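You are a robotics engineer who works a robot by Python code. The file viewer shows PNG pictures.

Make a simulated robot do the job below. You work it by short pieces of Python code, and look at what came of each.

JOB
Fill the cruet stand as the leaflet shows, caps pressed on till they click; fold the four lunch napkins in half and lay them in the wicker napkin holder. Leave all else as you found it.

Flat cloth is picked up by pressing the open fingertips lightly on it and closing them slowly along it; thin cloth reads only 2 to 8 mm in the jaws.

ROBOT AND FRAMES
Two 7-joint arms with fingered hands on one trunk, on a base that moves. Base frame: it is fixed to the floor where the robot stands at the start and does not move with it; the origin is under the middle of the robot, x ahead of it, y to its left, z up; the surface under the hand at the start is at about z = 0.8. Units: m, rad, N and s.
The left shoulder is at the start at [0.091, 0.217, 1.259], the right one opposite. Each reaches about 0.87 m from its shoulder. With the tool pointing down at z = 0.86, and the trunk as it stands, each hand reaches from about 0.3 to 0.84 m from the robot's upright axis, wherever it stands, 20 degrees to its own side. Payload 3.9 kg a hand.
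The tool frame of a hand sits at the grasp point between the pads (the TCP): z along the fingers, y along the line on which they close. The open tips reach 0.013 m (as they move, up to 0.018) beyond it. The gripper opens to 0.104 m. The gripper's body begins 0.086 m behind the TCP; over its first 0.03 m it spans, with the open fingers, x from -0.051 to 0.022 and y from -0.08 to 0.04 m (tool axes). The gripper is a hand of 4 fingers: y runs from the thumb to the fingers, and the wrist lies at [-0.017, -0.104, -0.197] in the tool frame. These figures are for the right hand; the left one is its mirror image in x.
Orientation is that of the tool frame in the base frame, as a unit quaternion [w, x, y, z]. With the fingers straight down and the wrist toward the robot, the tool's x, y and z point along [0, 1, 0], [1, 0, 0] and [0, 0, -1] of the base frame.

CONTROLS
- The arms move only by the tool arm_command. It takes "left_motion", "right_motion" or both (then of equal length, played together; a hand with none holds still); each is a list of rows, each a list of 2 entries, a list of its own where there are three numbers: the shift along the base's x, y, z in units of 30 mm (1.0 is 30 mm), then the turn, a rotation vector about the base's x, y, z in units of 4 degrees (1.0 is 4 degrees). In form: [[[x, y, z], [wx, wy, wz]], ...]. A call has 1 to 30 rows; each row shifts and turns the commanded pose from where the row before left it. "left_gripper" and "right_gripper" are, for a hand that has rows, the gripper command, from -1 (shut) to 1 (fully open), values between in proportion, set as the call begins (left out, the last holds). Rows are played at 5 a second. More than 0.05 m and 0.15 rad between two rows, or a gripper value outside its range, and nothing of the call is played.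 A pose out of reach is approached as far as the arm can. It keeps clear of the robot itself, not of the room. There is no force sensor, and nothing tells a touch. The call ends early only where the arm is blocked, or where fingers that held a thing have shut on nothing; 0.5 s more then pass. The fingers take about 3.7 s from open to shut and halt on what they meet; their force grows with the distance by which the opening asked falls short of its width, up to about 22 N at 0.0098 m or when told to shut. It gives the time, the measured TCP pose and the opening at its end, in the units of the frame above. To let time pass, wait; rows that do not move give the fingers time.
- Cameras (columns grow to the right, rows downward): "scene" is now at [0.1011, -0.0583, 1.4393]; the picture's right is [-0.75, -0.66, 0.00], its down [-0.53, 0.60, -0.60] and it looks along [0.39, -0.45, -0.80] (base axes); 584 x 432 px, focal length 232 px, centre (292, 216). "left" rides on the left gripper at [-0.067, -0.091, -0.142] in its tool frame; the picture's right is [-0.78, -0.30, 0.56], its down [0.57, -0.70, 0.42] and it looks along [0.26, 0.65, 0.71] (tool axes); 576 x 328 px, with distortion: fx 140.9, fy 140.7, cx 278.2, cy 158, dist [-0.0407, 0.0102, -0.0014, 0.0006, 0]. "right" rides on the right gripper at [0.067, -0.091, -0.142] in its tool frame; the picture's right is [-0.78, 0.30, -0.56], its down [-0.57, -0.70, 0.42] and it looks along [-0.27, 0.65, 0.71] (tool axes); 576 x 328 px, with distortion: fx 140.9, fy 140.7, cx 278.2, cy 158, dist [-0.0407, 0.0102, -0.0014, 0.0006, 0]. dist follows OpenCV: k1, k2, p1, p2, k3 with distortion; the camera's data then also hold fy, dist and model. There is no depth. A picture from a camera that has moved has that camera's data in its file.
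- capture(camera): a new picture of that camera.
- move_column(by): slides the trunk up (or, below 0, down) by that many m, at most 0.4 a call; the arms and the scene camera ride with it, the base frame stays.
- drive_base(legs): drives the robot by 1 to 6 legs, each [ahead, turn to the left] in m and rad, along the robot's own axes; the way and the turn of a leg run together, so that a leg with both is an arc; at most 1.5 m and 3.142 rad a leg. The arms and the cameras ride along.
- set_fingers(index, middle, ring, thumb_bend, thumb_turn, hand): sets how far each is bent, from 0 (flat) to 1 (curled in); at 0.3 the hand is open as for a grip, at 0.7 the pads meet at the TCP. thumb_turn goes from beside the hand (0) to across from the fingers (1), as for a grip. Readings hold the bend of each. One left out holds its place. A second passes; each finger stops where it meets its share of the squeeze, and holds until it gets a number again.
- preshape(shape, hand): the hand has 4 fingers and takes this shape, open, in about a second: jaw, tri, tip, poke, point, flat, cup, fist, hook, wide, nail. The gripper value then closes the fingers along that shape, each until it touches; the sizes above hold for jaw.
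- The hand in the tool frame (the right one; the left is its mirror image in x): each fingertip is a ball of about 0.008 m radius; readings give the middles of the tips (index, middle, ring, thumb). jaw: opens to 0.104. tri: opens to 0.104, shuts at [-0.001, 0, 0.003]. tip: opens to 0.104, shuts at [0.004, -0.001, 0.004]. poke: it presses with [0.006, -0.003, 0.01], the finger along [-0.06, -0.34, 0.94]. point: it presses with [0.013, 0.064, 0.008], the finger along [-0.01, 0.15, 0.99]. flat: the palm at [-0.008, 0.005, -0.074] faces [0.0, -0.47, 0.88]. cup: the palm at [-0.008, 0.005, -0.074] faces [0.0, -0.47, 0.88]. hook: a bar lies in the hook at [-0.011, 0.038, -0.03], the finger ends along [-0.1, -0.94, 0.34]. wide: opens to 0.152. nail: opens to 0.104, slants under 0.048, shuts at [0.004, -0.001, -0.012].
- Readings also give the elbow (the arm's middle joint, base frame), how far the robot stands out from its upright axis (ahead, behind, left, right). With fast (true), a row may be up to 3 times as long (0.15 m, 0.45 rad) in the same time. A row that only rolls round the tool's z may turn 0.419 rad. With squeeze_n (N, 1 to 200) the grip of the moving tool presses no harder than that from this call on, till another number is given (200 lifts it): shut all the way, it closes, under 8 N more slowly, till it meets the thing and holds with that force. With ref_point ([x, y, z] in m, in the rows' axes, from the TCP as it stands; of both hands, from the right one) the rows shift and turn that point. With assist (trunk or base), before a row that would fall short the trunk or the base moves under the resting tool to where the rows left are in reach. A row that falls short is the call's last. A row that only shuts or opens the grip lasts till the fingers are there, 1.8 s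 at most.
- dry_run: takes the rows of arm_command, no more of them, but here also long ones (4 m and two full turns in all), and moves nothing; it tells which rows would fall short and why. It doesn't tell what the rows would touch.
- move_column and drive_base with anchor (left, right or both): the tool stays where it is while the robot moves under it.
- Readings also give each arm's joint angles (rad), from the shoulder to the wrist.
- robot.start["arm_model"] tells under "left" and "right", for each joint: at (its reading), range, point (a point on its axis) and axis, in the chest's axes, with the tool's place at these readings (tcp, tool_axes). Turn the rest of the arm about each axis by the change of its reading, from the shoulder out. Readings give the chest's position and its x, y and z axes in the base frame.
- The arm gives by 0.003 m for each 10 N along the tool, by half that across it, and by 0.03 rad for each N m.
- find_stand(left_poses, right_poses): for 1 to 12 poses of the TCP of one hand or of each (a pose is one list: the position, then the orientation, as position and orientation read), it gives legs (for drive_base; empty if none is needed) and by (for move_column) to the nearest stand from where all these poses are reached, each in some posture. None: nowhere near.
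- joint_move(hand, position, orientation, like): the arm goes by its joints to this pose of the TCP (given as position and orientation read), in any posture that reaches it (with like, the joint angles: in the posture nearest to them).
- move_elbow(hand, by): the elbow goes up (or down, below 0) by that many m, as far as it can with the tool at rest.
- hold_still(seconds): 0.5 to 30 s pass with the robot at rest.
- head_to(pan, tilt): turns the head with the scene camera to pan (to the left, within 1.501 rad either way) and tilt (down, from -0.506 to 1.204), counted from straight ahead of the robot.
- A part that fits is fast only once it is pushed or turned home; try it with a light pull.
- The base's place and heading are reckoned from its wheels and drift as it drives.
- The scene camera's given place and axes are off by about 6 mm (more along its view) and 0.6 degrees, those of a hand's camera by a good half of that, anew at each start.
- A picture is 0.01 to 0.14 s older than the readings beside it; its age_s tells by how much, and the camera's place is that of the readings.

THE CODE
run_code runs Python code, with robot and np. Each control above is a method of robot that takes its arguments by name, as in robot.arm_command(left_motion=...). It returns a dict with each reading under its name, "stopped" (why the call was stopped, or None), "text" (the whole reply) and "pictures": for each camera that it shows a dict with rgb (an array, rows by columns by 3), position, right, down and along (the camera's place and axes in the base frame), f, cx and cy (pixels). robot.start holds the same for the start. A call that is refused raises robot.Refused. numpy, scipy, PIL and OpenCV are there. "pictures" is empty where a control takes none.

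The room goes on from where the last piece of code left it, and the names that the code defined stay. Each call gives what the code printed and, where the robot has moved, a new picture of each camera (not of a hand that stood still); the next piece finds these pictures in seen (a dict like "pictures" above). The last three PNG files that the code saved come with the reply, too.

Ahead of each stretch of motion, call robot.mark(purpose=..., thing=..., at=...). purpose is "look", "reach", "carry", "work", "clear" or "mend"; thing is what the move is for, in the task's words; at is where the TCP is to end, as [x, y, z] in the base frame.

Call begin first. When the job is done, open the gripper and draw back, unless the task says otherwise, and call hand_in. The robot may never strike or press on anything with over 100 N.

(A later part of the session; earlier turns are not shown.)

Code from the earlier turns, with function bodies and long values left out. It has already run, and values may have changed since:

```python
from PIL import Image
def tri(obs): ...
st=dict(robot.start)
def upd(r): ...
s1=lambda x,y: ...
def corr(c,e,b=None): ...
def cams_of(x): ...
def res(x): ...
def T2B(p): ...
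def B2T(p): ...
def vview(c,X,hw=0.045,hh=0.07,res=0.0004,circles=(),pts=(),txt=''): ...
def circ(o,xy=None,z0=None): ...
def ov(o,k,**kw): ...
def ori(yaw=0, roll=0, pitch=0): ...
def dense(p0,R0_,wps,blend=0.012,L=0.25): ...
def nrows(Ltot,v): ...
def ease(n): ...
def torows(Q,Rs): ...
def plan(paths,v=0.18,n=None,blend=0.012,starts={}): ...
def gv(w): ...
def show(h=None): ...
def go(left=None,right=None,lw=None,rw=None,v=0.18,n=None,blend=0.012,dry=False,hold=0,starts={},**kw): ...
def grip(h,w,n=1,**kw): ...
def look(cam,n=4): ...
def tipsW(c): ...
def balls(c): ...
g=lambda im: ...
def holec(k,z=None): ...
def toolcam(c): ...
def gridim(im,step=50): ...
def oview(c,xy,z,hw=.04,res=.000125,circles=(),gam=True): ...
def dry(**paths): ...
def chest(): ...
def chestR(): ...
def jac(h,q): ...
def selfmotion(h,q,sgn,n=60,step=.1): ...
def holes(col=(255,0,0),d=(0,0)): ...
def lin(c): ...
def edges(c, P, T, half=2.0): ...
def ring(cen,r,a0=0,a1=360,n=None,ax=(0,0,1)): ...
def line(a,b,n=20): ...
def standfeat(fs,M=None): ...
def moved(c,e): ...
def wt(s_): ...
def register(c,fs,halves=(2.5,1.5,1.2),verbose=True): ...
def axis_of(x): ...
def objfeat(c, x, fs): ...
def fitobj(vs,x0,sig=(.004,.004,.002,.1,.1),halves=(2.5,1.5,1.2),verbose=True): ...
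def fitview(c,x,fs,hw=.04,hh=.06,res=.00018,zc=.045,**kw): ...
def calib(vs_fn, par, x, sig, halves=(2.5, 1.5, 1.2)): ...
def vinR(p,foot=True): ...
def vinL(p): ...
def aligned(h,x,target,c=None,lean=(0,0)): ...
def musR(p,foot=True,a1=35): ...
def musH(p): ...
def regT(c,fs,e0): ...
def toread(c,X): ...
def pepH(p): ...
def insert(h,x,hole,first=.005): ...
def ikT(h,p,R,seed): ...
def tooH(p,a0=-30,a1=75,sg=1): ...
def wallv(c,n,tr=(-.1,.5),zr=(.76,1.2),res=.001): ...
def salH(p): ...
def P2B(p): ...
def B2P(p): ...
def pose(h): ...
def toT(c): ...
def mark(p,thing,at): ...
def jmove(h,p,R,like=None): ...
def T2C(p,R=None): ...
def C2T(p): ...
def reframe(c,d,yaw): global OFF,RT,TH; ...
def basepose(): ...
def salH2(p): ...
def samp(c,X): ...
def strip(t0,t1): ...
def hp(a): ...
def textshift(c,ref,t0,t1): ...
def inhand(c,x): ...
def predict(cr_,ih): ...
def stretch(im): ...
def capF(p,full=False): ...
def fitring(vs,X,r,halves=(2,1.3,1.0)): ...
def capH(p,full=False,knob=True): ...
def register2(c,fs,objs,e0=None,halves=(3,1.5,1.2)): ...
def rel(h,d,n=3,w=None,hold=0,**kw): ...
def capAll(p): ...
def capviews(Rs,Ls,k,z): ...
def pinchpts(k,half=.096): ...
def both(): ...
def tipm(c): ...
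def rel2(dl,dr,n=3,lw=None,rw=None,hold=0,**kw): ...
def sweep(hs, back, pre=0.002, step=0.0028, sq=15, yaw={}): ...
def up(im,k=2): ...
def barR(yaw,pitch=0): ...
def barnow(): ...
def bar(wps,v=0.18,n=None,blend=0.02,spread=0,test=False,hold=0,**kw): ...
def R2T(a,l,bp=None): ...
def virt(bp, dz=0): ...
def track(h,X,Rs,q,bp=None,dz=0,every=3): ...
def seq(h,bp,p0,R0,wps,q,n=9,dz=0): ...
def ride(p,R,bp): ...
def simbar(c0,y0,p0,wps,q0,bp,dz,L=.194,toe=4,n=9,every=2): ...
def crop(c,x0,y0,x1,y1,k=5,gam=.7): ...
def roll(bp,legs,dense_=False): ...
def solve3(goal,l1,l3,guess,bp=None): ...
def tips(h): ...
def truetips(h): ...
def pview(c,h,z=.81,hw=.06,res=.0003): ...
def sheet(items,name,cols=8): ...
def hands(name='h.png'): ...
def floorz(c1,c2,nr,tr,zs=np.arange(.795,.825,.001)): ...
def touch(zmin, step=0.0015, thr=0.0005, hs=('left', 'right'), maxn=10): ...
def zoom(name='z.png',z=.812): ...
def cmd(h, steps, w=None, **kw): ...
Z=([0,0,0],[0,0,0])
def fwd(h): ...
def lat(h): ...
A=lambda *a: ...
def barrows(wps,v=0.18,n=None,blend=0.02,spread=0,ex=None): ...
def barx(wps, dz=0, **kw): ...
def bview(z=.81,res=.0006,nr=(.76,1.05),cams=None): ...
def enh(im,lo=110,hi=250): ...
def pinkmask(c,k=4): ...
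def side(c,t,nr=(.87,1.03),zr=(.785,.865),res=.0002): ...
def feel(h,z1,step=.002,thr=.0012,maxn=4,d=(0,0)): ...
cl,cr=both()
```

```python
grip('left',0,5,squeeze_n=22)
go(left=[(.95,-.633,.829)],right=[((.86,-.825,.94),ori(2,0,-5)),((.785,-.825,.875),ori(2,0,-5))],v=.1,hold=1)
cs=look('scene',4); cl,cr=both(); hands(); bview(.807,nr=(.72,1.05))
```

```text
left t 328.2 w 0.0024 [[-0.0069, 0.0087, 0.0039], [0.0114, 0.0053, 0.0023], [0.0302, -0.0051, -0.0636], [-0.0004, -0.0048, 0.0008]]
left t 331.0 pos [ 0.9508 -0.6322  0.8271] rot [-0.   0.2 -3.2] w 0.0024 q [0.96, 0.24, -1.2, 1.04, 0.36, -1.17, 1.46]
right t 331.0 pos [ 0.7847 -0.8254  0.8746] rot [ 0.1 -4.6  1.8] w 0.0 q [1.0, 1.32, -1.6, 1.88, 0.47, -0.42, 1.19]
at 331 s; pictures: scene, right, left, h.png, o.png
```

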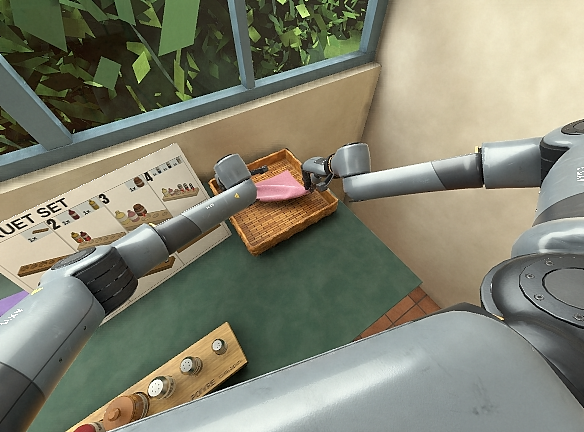

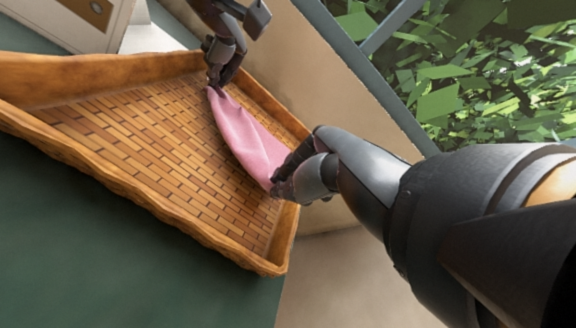

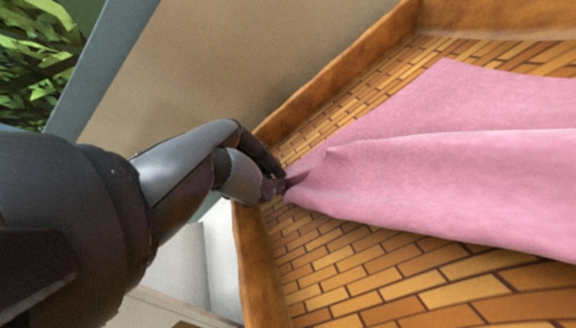

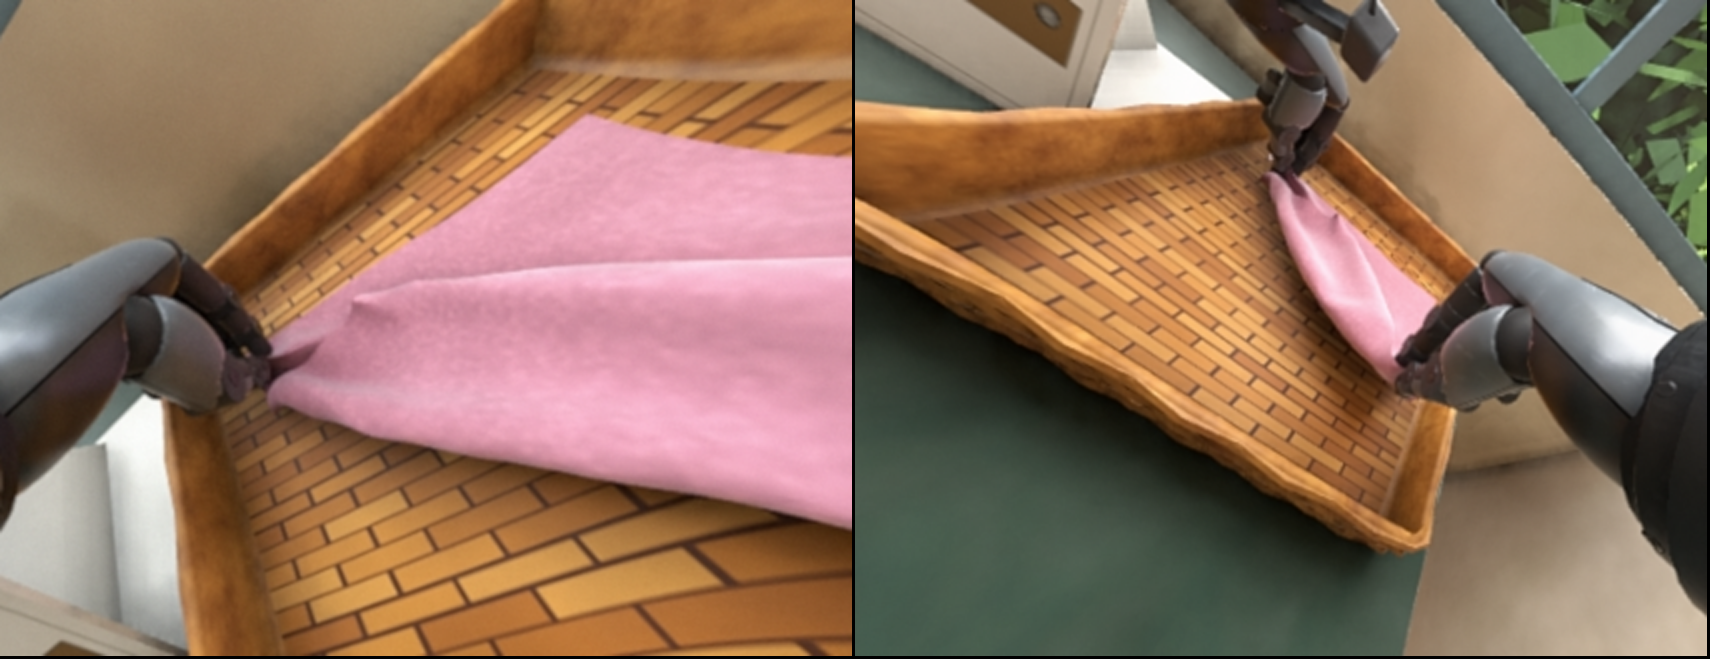

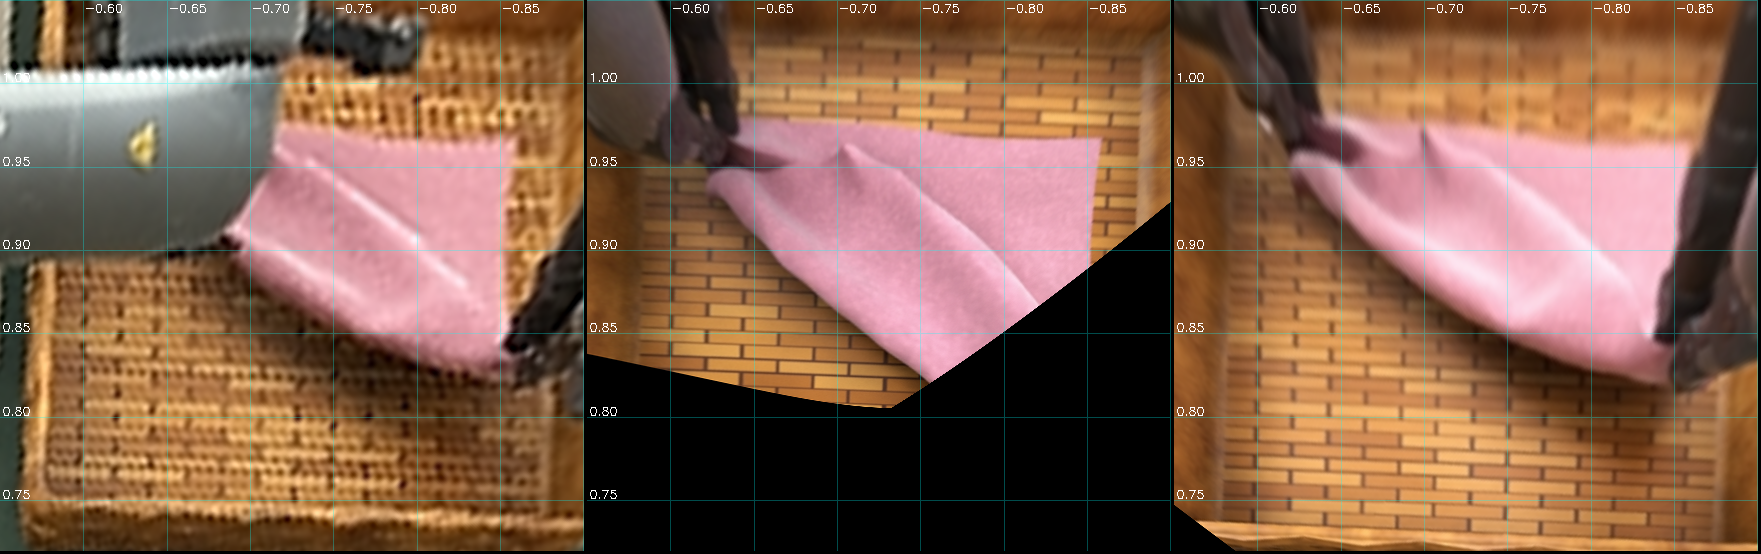

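```python
go(right=[(.783,-.825,.85)],v=.08,n=3)
grip('right',.032,6)
go(left=[(.95,-.624,.829)],right=[((.80,-.825,.885),ori(0,0,-3)),((.90,-.826,.885),ori(0,0,0)),((.928,-.826,.845),ori(0,0,0))],v=.15,hold=1)
cl,cr=both(); hands(); sheet([pview(cl,'right',z=.807),pview(cr,'right',z=.807)],'o.png',2); print(st['right_fingertips'])
```

```text
right t 332.0 pos [ 0.7832 -0.8247  0.8501] rot [ 0.1 -4.6  1.8] w 0.0 q [0.94, 1.28, -1.57, 1.82, 0.39, -0.4, 1.22]
right t 334.0 w 0.0332 [[0.0095, 0.0239, 0.0043], [-0.0111, 0.0244, 0.0041], [-0.0297, -0.0068, -0.0545], [0.0, -0.0251, 0.0027]]
left t 336.0 pos [ 0.9495 -0.6244  0.8292] rot [-0.   0.2 -3.2] w 0.0024 q [0.95, 0.28, -1.21, 1.1, 0.36, -1.18, 1.47]
right t 336.0 pos [ 0.9281 -0.8252  0.8451] rot [ 0.1 -0.2  0.2] w 0.0332 q [1.29, 0.79, -1.8, 1.22, 1.18, -0.37, 0.76]
[[0.0095, 0.0239, 0.0043], [-0.0111, 0.0244, 0.0041], [-0.0297, -0.0068, -0.0545], [0.0, -0.0251, 0.0027]]
at 336 s; pictures: scene, right, left, h.png, o.png
```

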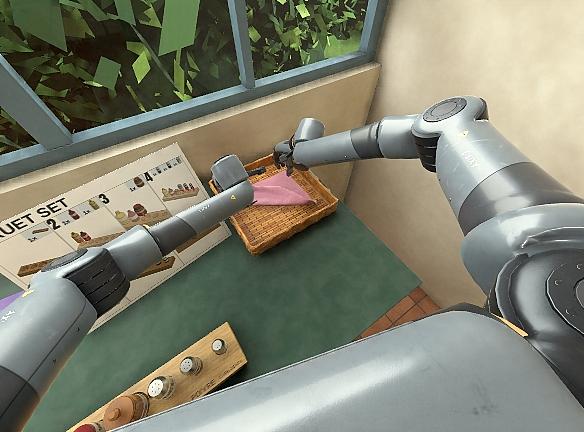

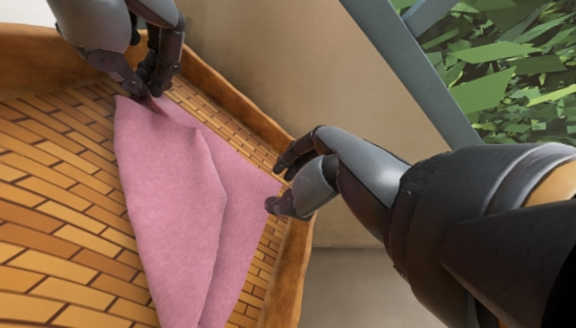

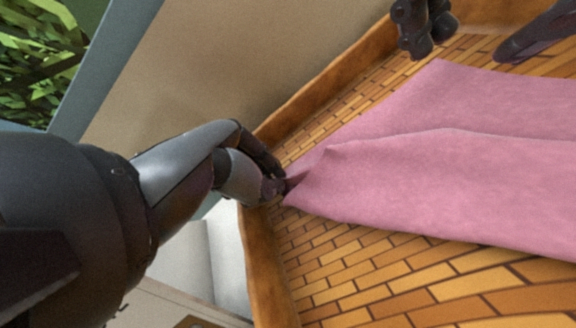

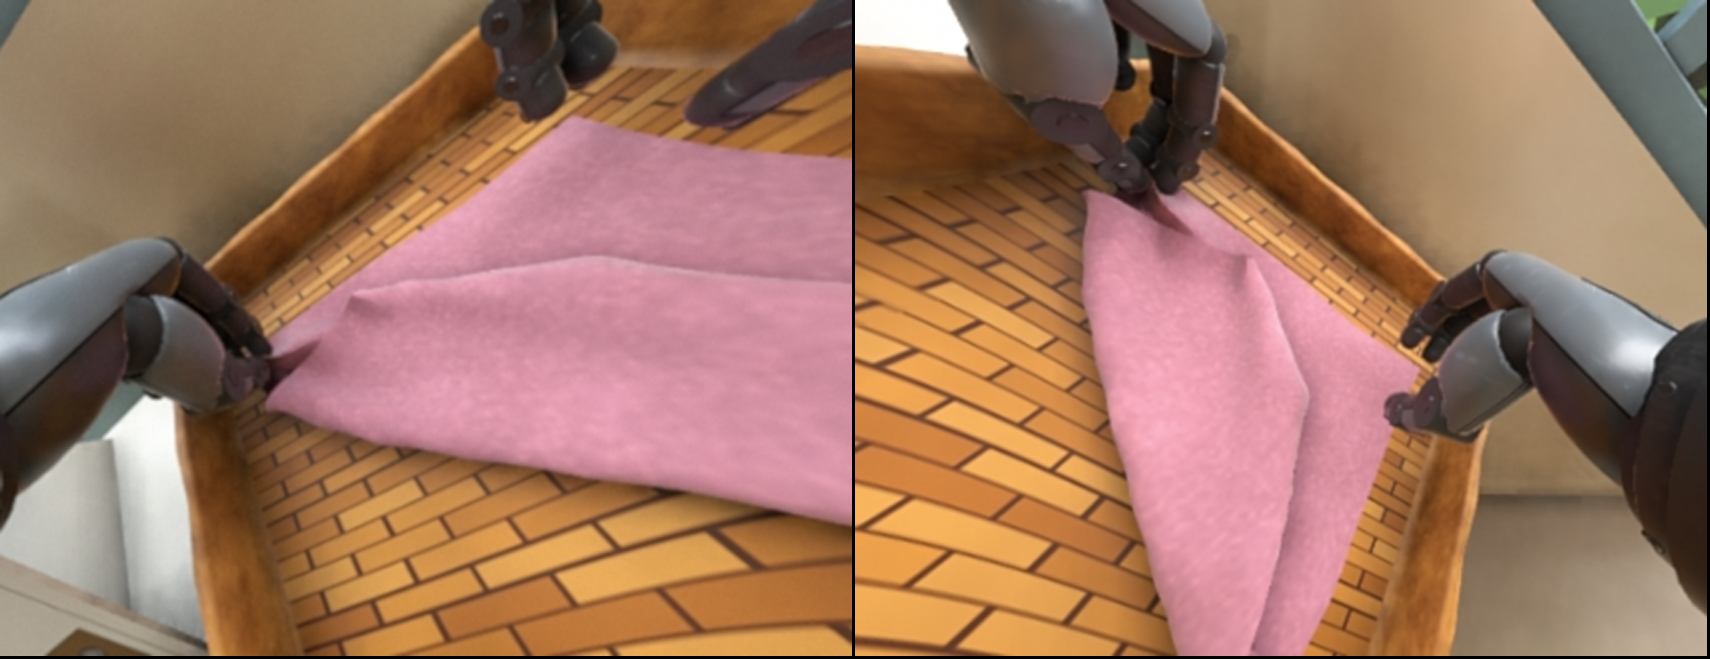

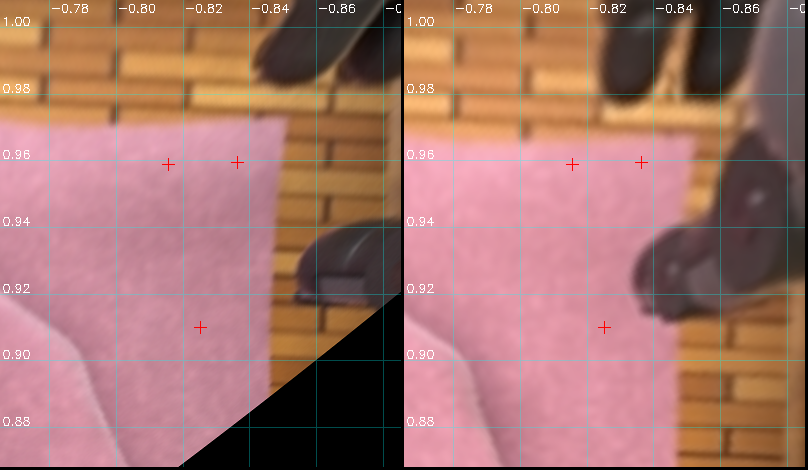

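```python
feel('right',.821,d=(.003,-.003))
grip('right',.014,4,squeeze_n=15); show('right')
cl,cr=both(); sheet([vview(c,(.94,-.828,.815),.06,.04,.0002) for c in(cl,cr)],'z.png',2)
```

```text
right start 0.8213 asked 0.821
0.8189 -0.0004
0.8172 -0.0001
0.8162 0.0009
0.8167 0.0034
right t 341.1 w 0.0096 [[0.0078, 0.0115, 0.0032], [-0.0111, 0.0126, 0.0027], [-0.0294, -0.0068, -0.0611], [-0.0007, -0.0081, 0.0017]]
right t 341.1 pos [ 0.9315 -0.8277  0.8153] rot [ 0.1 -0.4  0.2] w 0.0096 q [1.24, 0.72, -1.8, 1.09, 1.22, -0.32, 0.7]
at 341 s; pictures: scene, right, z.png
```

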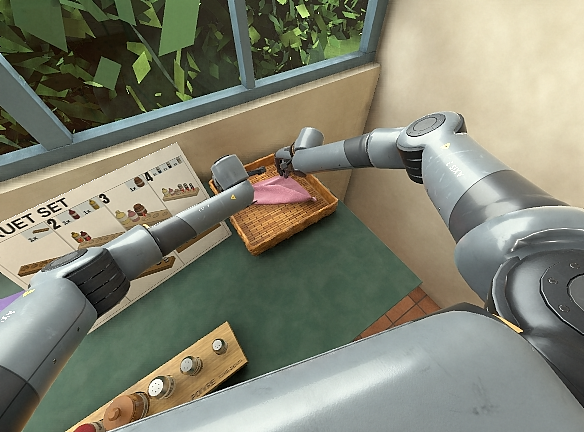

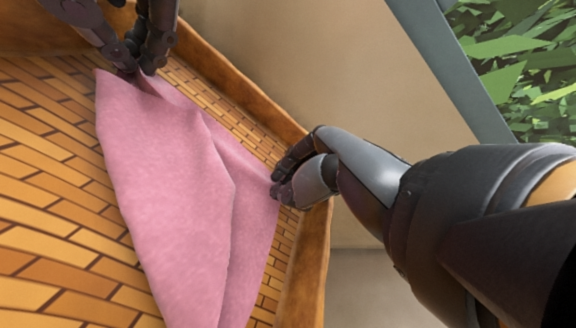

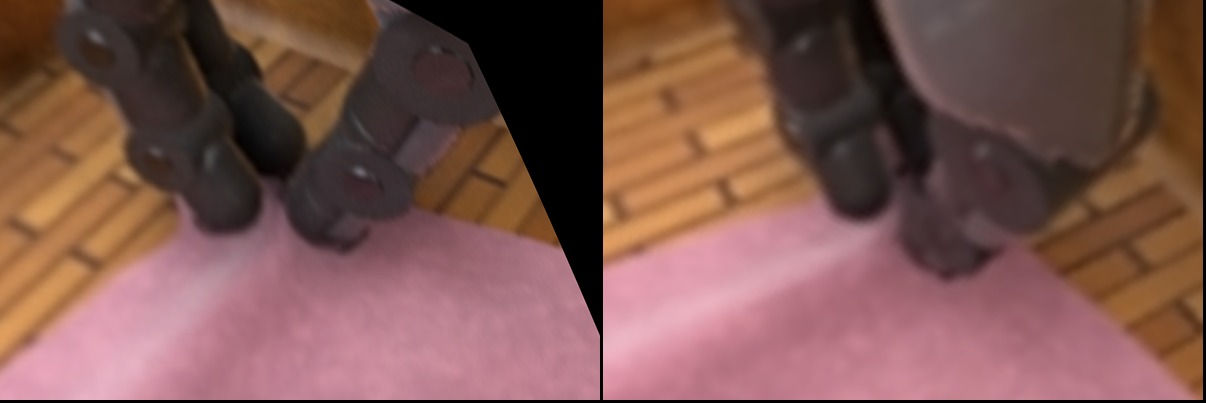

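```python
upd(robot.arm_command(**cmd('right',[([0,0,.011],[0,0,0])])))
upd(robot.arm_command(**cmd('right',[([-.010,0,0],[0,0,0]),Z,Z,Z,Z],.036))); show('right')
cl,cr=both(); sheet([pview(cl,'right',z=.807,hw=.05,res=.0002),pview(cr,'right',z=.807,hw=.05,res=.0002)],'o.png',2); print(st['right_fingertips'])
```

```text
right t 343.0 pos [ 0.9214 -0.8294  0.8236] rot [ 0.1 -0.3  0.2] w 0.0336 q [1.24, 0.78, -1.79, 1.18, 1.13, -0.35, 0.77]
[[0.0095, 0.0252, 0.0039], [-0.0107, 0.0253, 0.0045], [-0.0297, -0.0068, -0.0546], [0.0, -0.0272, 0.0029]]
at 343 s; pictures: scene, right, o.png
```

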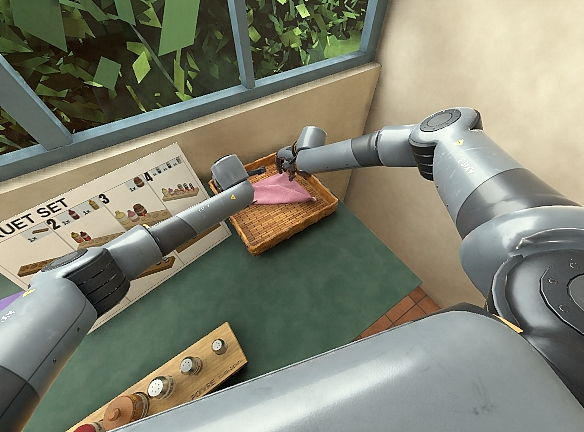

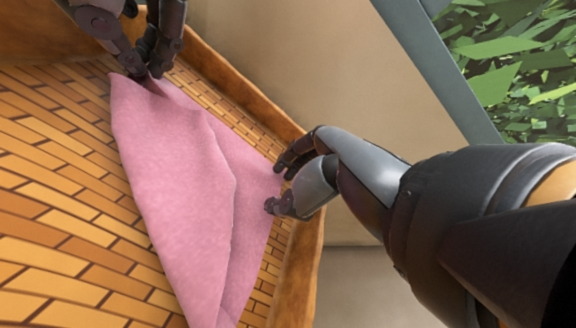

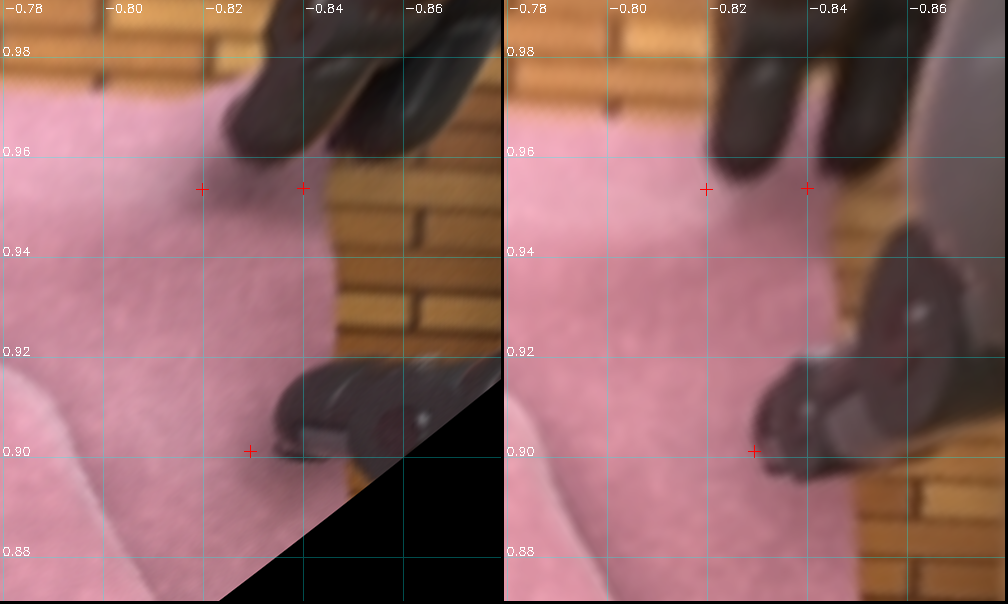

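```python
upd(robot.arm_command(**cmd('right',[([.007,.004,-.002],[0,0,0]),([0,0,-.0045],[0,0,0]),([0,0,-.0022],[0,0,0]),Z]))); show('right')
grip('right',.016,4,squeeze_n=15); show('right')
cl,cr=both(); sheet([vview(c,(.936,-.826,.815),.06,.04,.0002) for c in(cl,cr)],'z.png',2)
```

```text
right t 344.3 pos [ 0.9284 -0.8247  0.8164] rot [ 0.1 -0.3  0.2] w 0.0344 q [1.24, 0.73, -1.82, 1.12, 1.18, -0.32, 0.75]
right t 346.2 w 0.0164 [[0.0079, 0.0162, 0.0046], [-0.0113, 0.0148, 0.0021], [-0.0296, -0.0079, -0.0542], [0.0, -0.0156, 0.0029]]
right t 346.2 pos [ 0.9286 -0.8248  0.8162] rot [ 0.1 -0.3  0.2] w 0.0164 q [1.24, 0.73, -1.82, 1.12, 1.17, -0.32, 0.75]
at 346 s; pictures: scene, right, z.png
```

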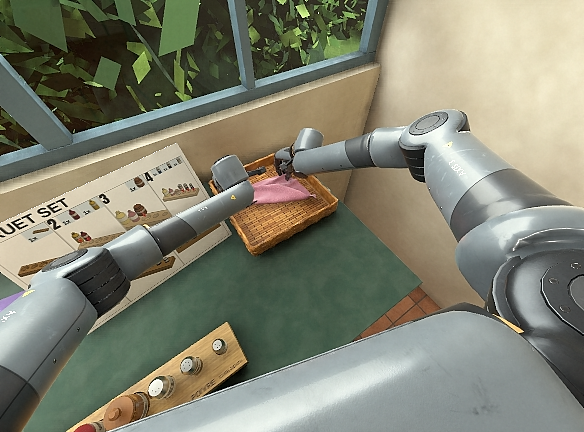

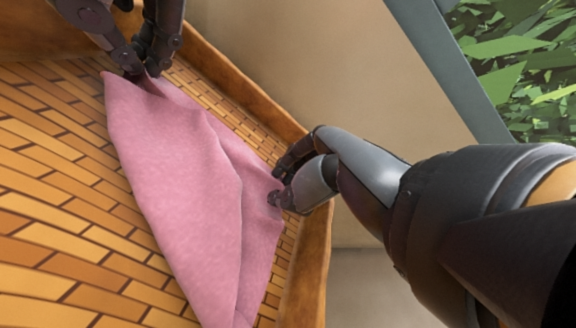

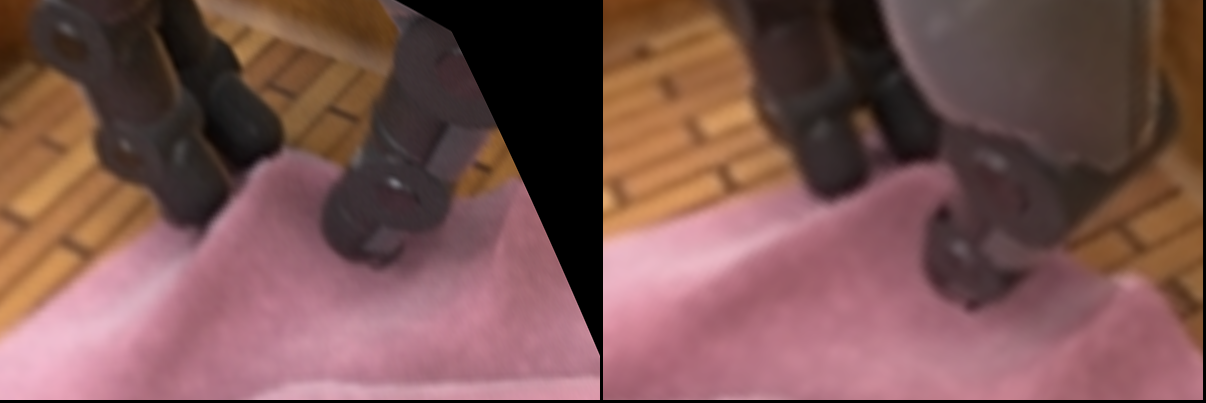

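```python
grip('right',0,5,squeeze_n=22); print(barnow())
go(left=[((.945,-.626,.87),ori(-3,0,0))],right=[((.937,-.829,.864),ori(0,0,0))],v=.1)
cl,cr=both(); hands('h0.png')
bar([((.945,-.729,.98),-1.5,-3),((.965,-.731,1.065),-1.5,-8)],v=.14,hold=2)
cs=look('scene',4); cl,cr=both(); hands()
Image.fromarray(crop(cs,190,95,360,260,6,.9)).save('s.png')
```

```text
right t 348.9 w 0.0 [[0.0071, 0.0029, 0.0043], [-0.011, 0.0063, 0.0051], [-0.0301, -0.0053, -0.064], [-0.0008, -0.0088, 0.0039]]
(array([ 0.93875049, -0.72496932,  0.82365   ]), np.float64(-5.915868603372323), np.float64(-0.1274251135128799), np.float64(0.2023712677234591))
left t 349.9 pos [ 0.9451 -0.6256  0.8701] rot [ 0.   0.  -2.6] w 0.0024 q [0.97, 0.33, -1.16, 1.22, 0.38, -1.29, 1.45]
right t 349.9 pos [ 0.9369 -0.8292  0.8618] rot [ 0.3 -0.  -0.3] w 0.0 q [1.32, 0.79, -1.79, 1.2, 1.28, -0.4, 0.68]
left t 352.2 pos [ 0.9675 -0.629   1.0691] rot [ 0.1 -8.2 -2.1] w 0.0008 q [1.18, 0.43, -1.0, 1.44, 0.44, -1.58, 1.36]
right t 352.2 pos [ 0.9625 -0.8328  1.0606] rot [ 0.1 -7.6  0.6] w 0.0 q [1.58, 1.02, -1.69, 1.43, 1.41, -0.56, 0.59]
bar (array([ 0.96500649, -0.73088137,  1.06485   ]), np.float64(-1.3934119498033901), np.float64(-7.925284461730578), np.float64(0.2040646221176026))
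at 353 s; pictures: scene, right, left, h0.png, h.png, s.png
```

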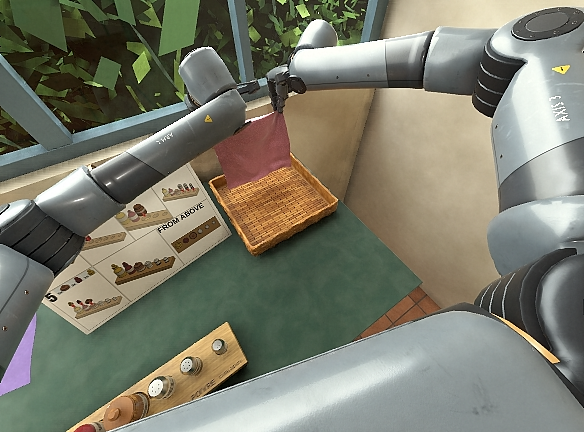

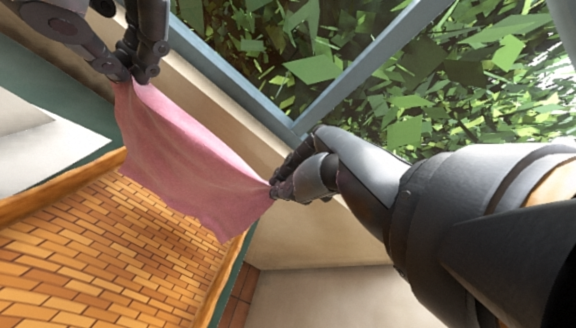

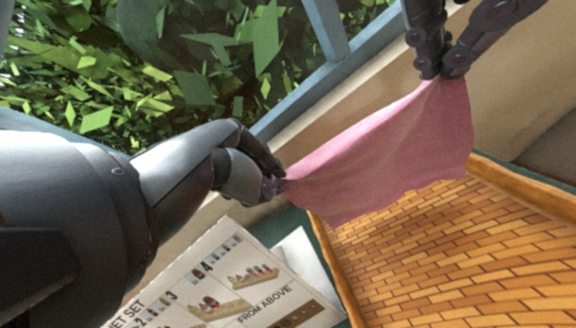

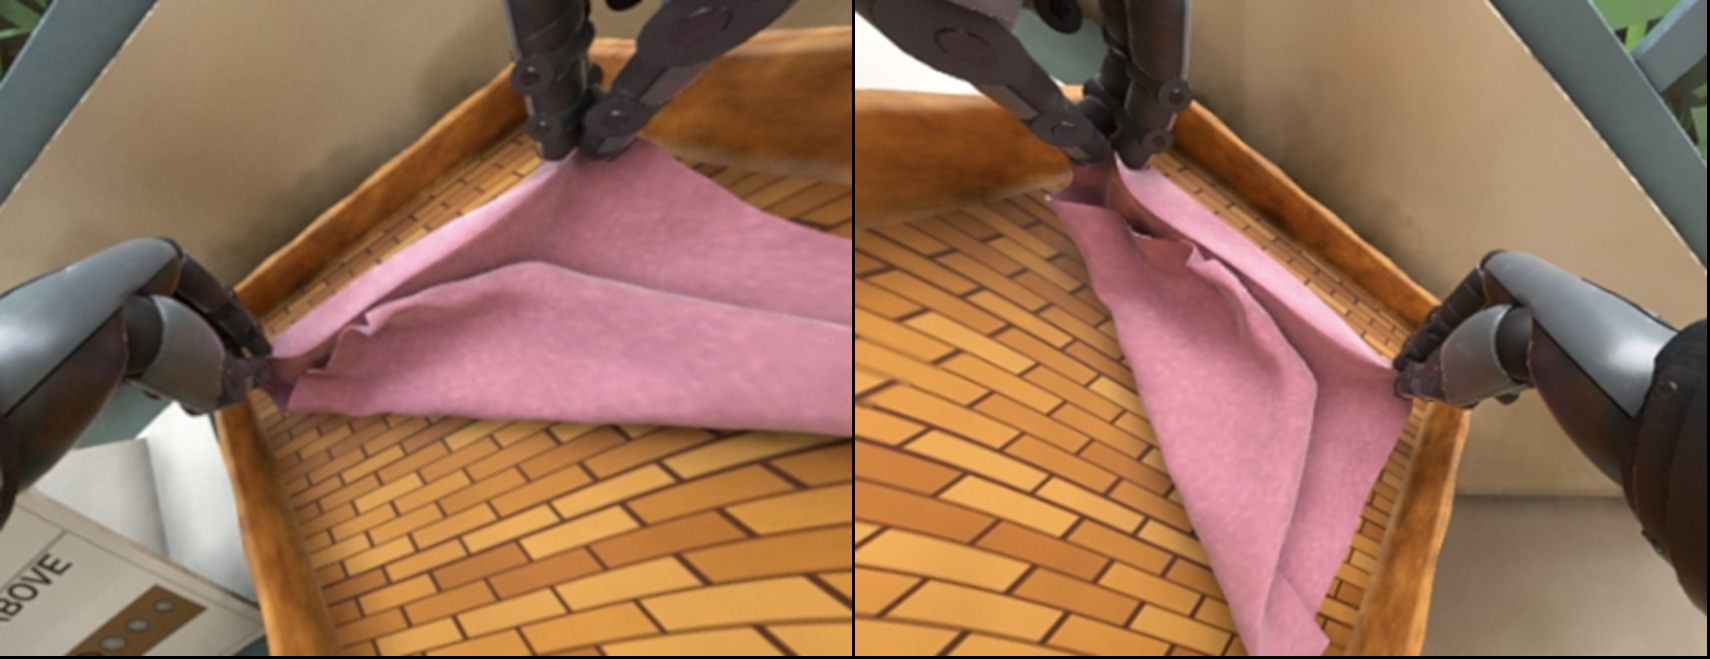

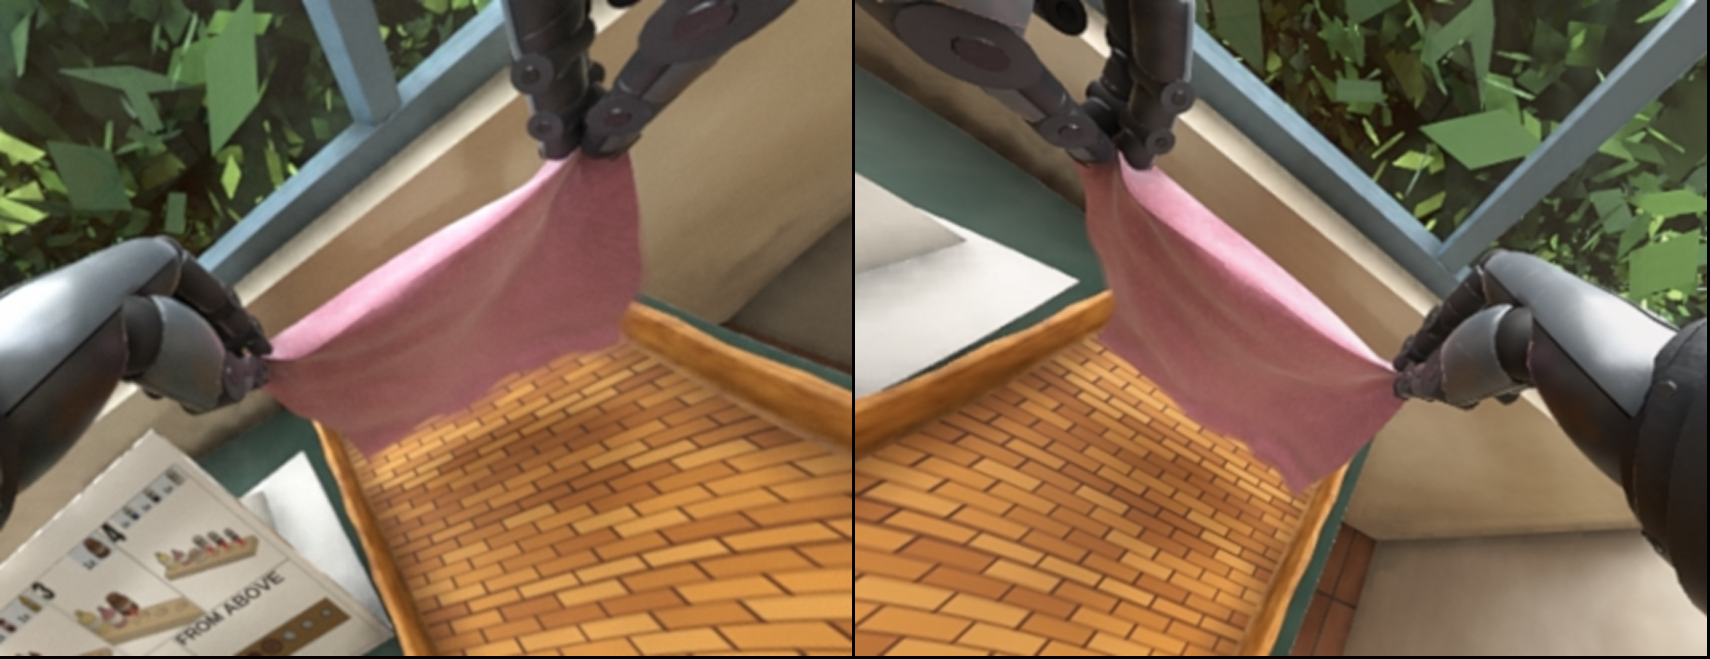

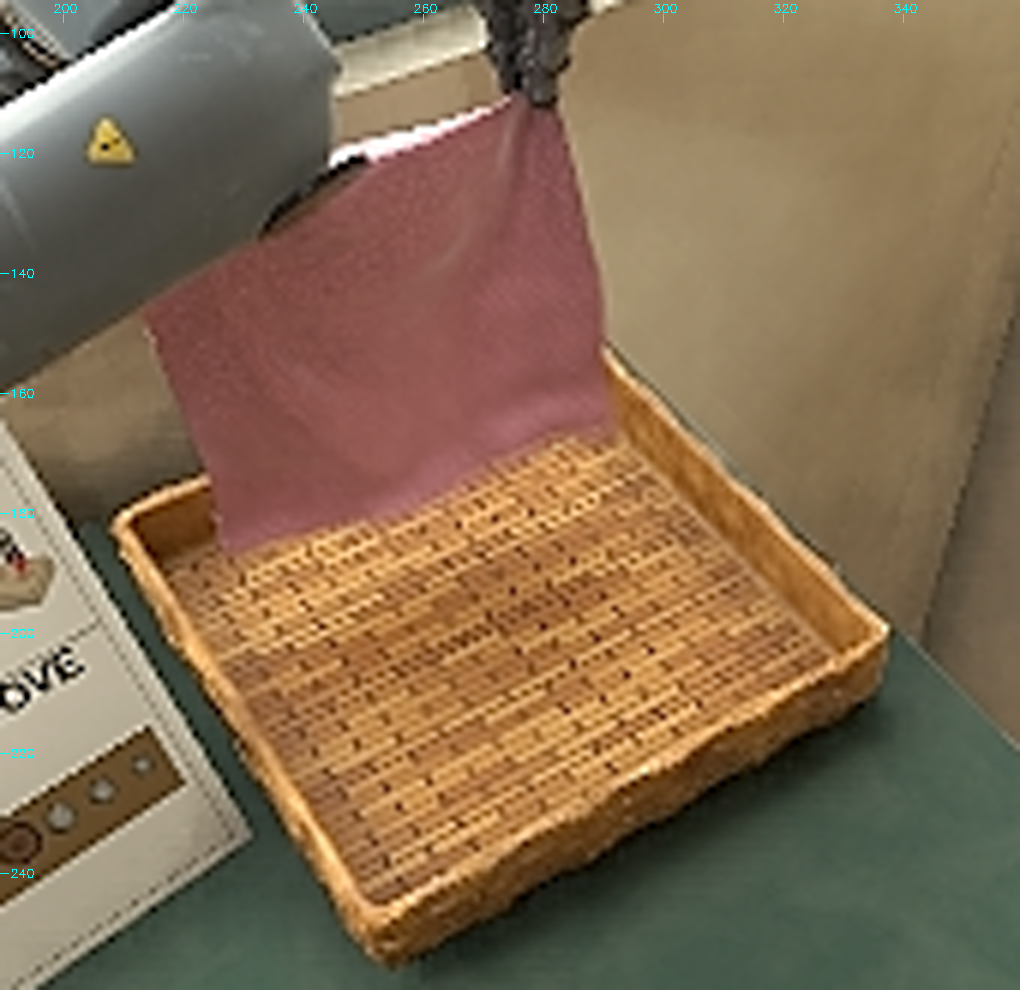

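```python
cl=look('left',10); cr=look('right',8); cs=look('scene',10)
print(tri([(cl,A(335.5,229)),(cr,A(121.5,170)),(cs,A(227.5,187))]))
print(tri([(cl,A(466,176)),(cr,A(221,247)),(cs,A(292,168))]))
sheet([crop(cl,300,130,490,240,5,1.0),crop(cr,100,140,280,255,5,1.0)],'h.png',2)
```

```text
(array([ 0.9587, -0.6188,  0.8625]), [array([-1.9, -1.2]), array([-1.1, -0.9]), array([1.8, 0.6])])
(array([ 0.93  , -0.8575,  0.8428]), [array([1.9, 2. ]), array([ 0.9, -1.9]), array([ 0.3, -0.1])])
at 355 s; pictures: h.png
```

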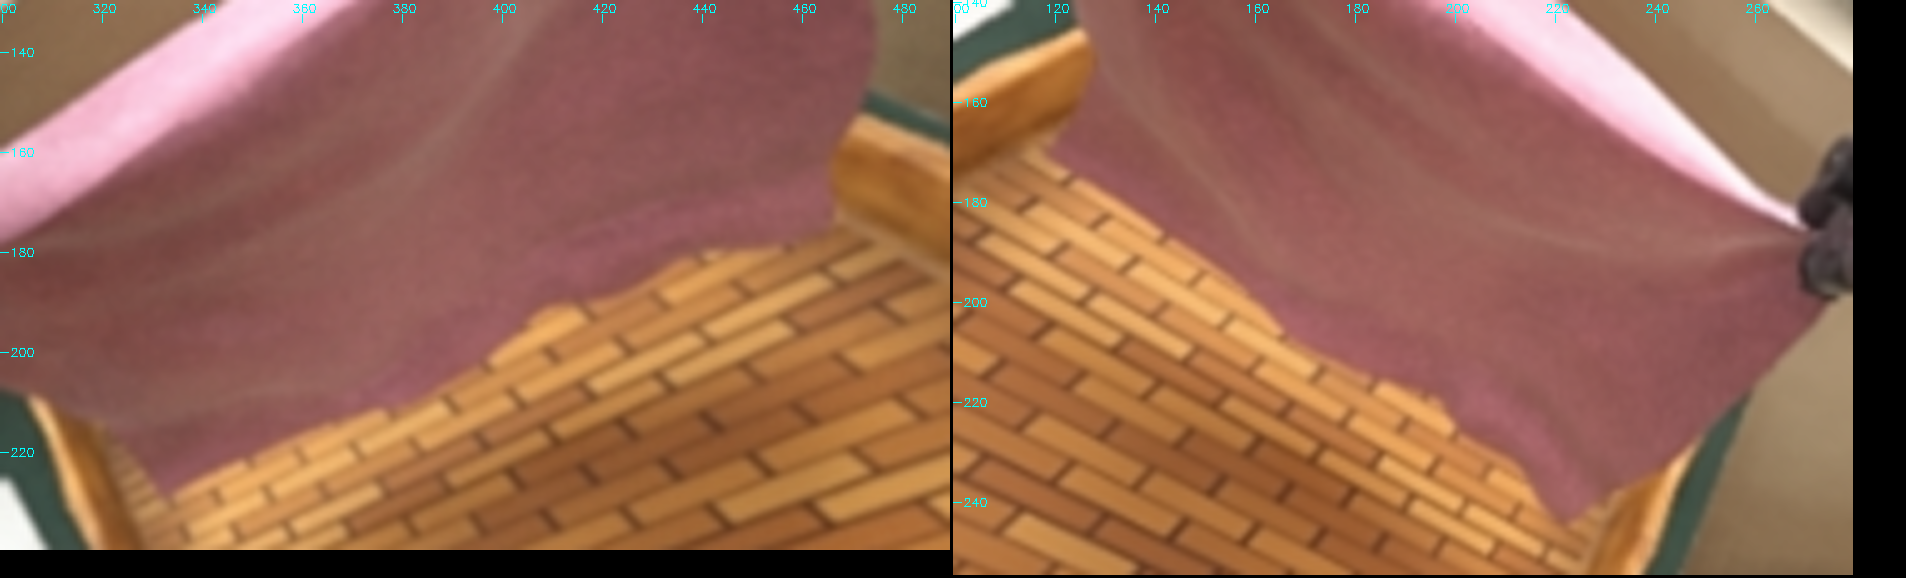

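```python
mark('work','pink napkin',(.85,-.722,.90))
barx([((1.005,-.724,1.04),-1.5,-10),((.995,-.724,1.022),-1.5,-9),((.945,-.723,1.003),-1.5,-6),((.85,-.721,.905),-1.5,0)],dz=-.005,v=.09,blend=.006,hold=1)
cs=look('scene',4); cl,cr=both(); hands(); bview(.807)
```

```text
left t 359.0 pos [ 0.8529 -0.6197  0.9057] rot [ 0.1 -0.4 -1.9] w 0.0 q [0.88, 0.41, -1.17, 1.63, 0.31, -1.58, 1.58]
right t 359.0 pos [ 0.8471 -0.8226  0.9035] rot [ 0.1 -0.1  0.4] w 0.0 q [1.33, 1.16, -1.79, 1.72, 0.89, -0.47, 1.0]
bar (array([ 0.84998684, -0.72114466,  0.9046    ]), np.float64(-1.645675920258104), np.float64(-0.22348695149591905), np.float64(0.20295716296795246))
at 359 s; pictures: scene, right, left, h.png, o.png
```

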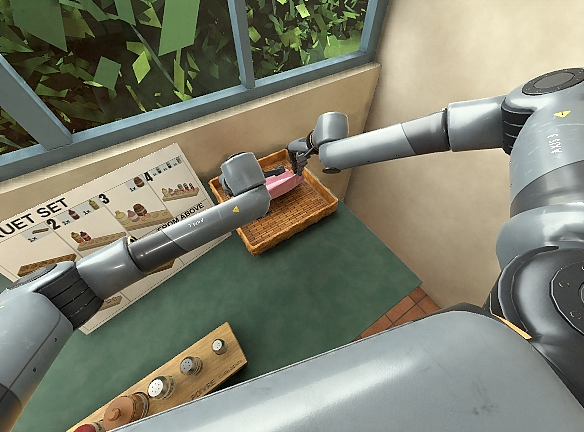

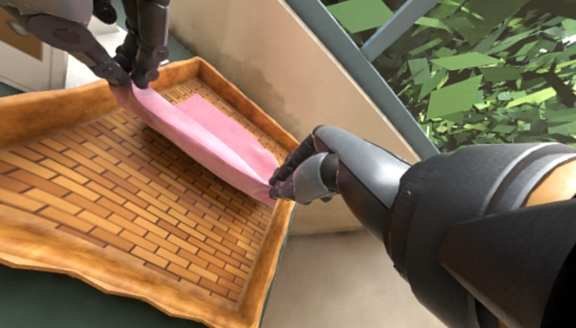

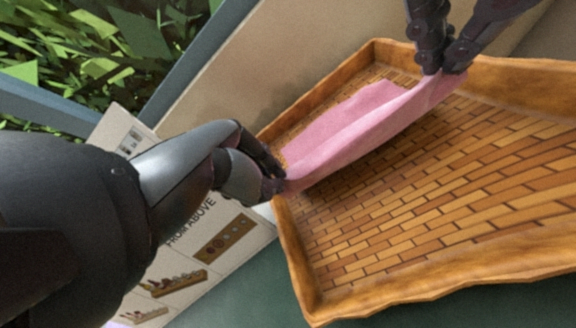

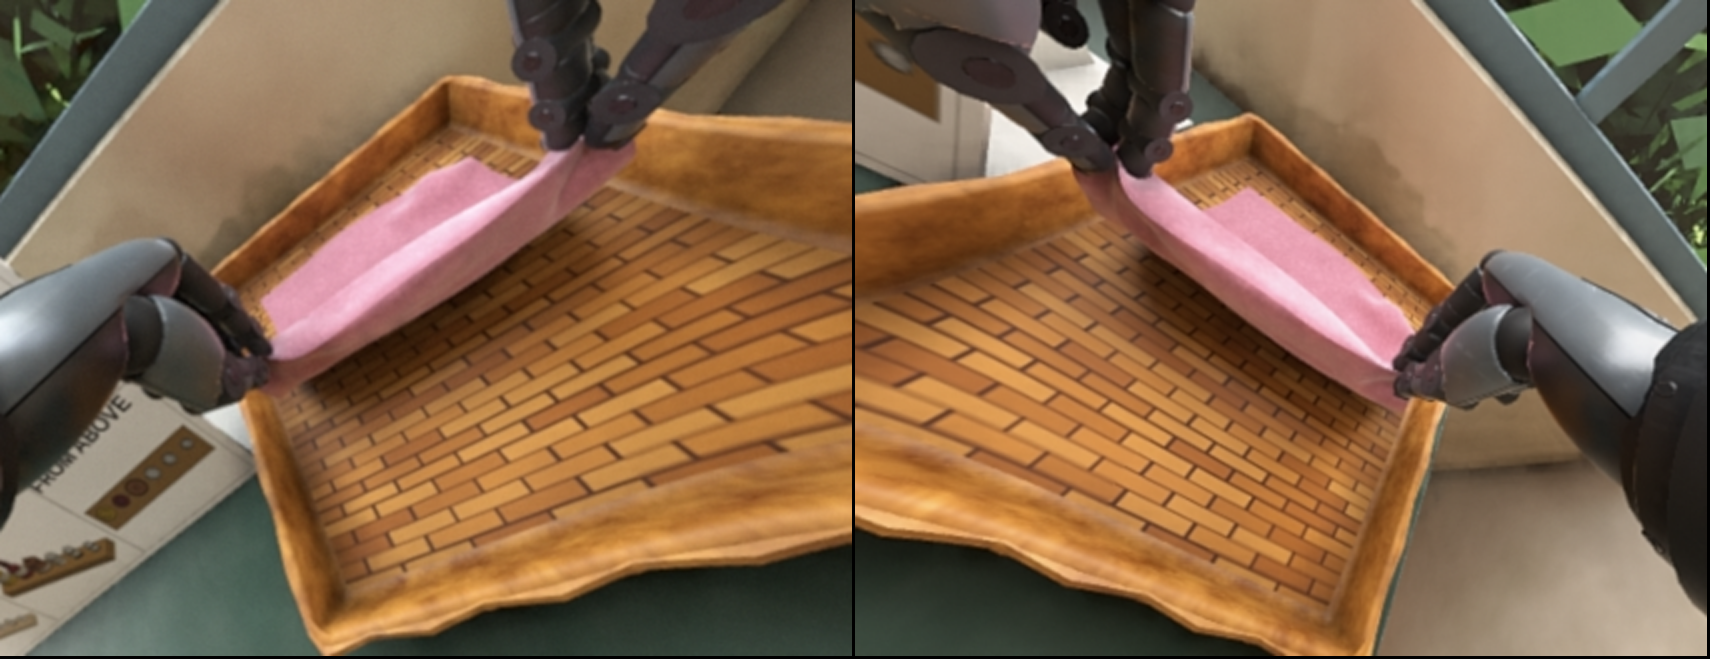

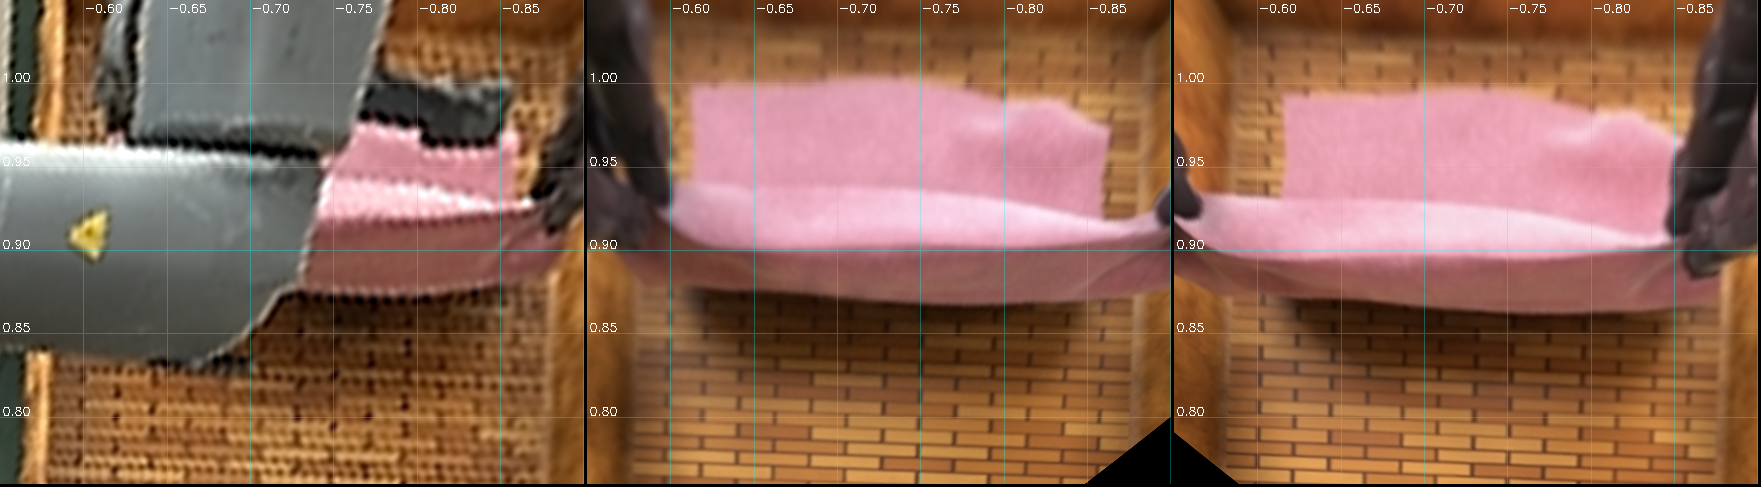

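```python
mark('mend','pink napkin',(.93,-.71,1.01))
barx([((.935,-.712,1.012),-1.5,-5)],dz=-.04,v=.1,spread=-.004,hold=2)
cs=look('scene',6); cl,cr=both(); hands(); Image.fromarray(crop(cs,190,95,360,260,6,.9)).save('s.png')
```

```text
left t 361.5 pos [ 0.938  -0.6124  0.9934] rot [ 0.  -5.1 -2. ] w 0.0 q [1.04, 0.46, -1.06, 1.54, 0.39, -1.55, 1.44]
right t 361.5 pos [ 0.9319 -0.8116  1.0305] rot [-0.1 -4.9  0.7] w 0.0 q [1.57, 1.07, -1.74, 1.57, 1.28, -0.56, 0.75]
bar (array([ 0.93497236, -0.71198709,  1.01195   ]), np.float64(-1.7491799783853947), np.float64(-4.976945706924903), np.float64(0.2026515729028522))
at 362 s; pictures: scene, right, left, h.png, s.png
```

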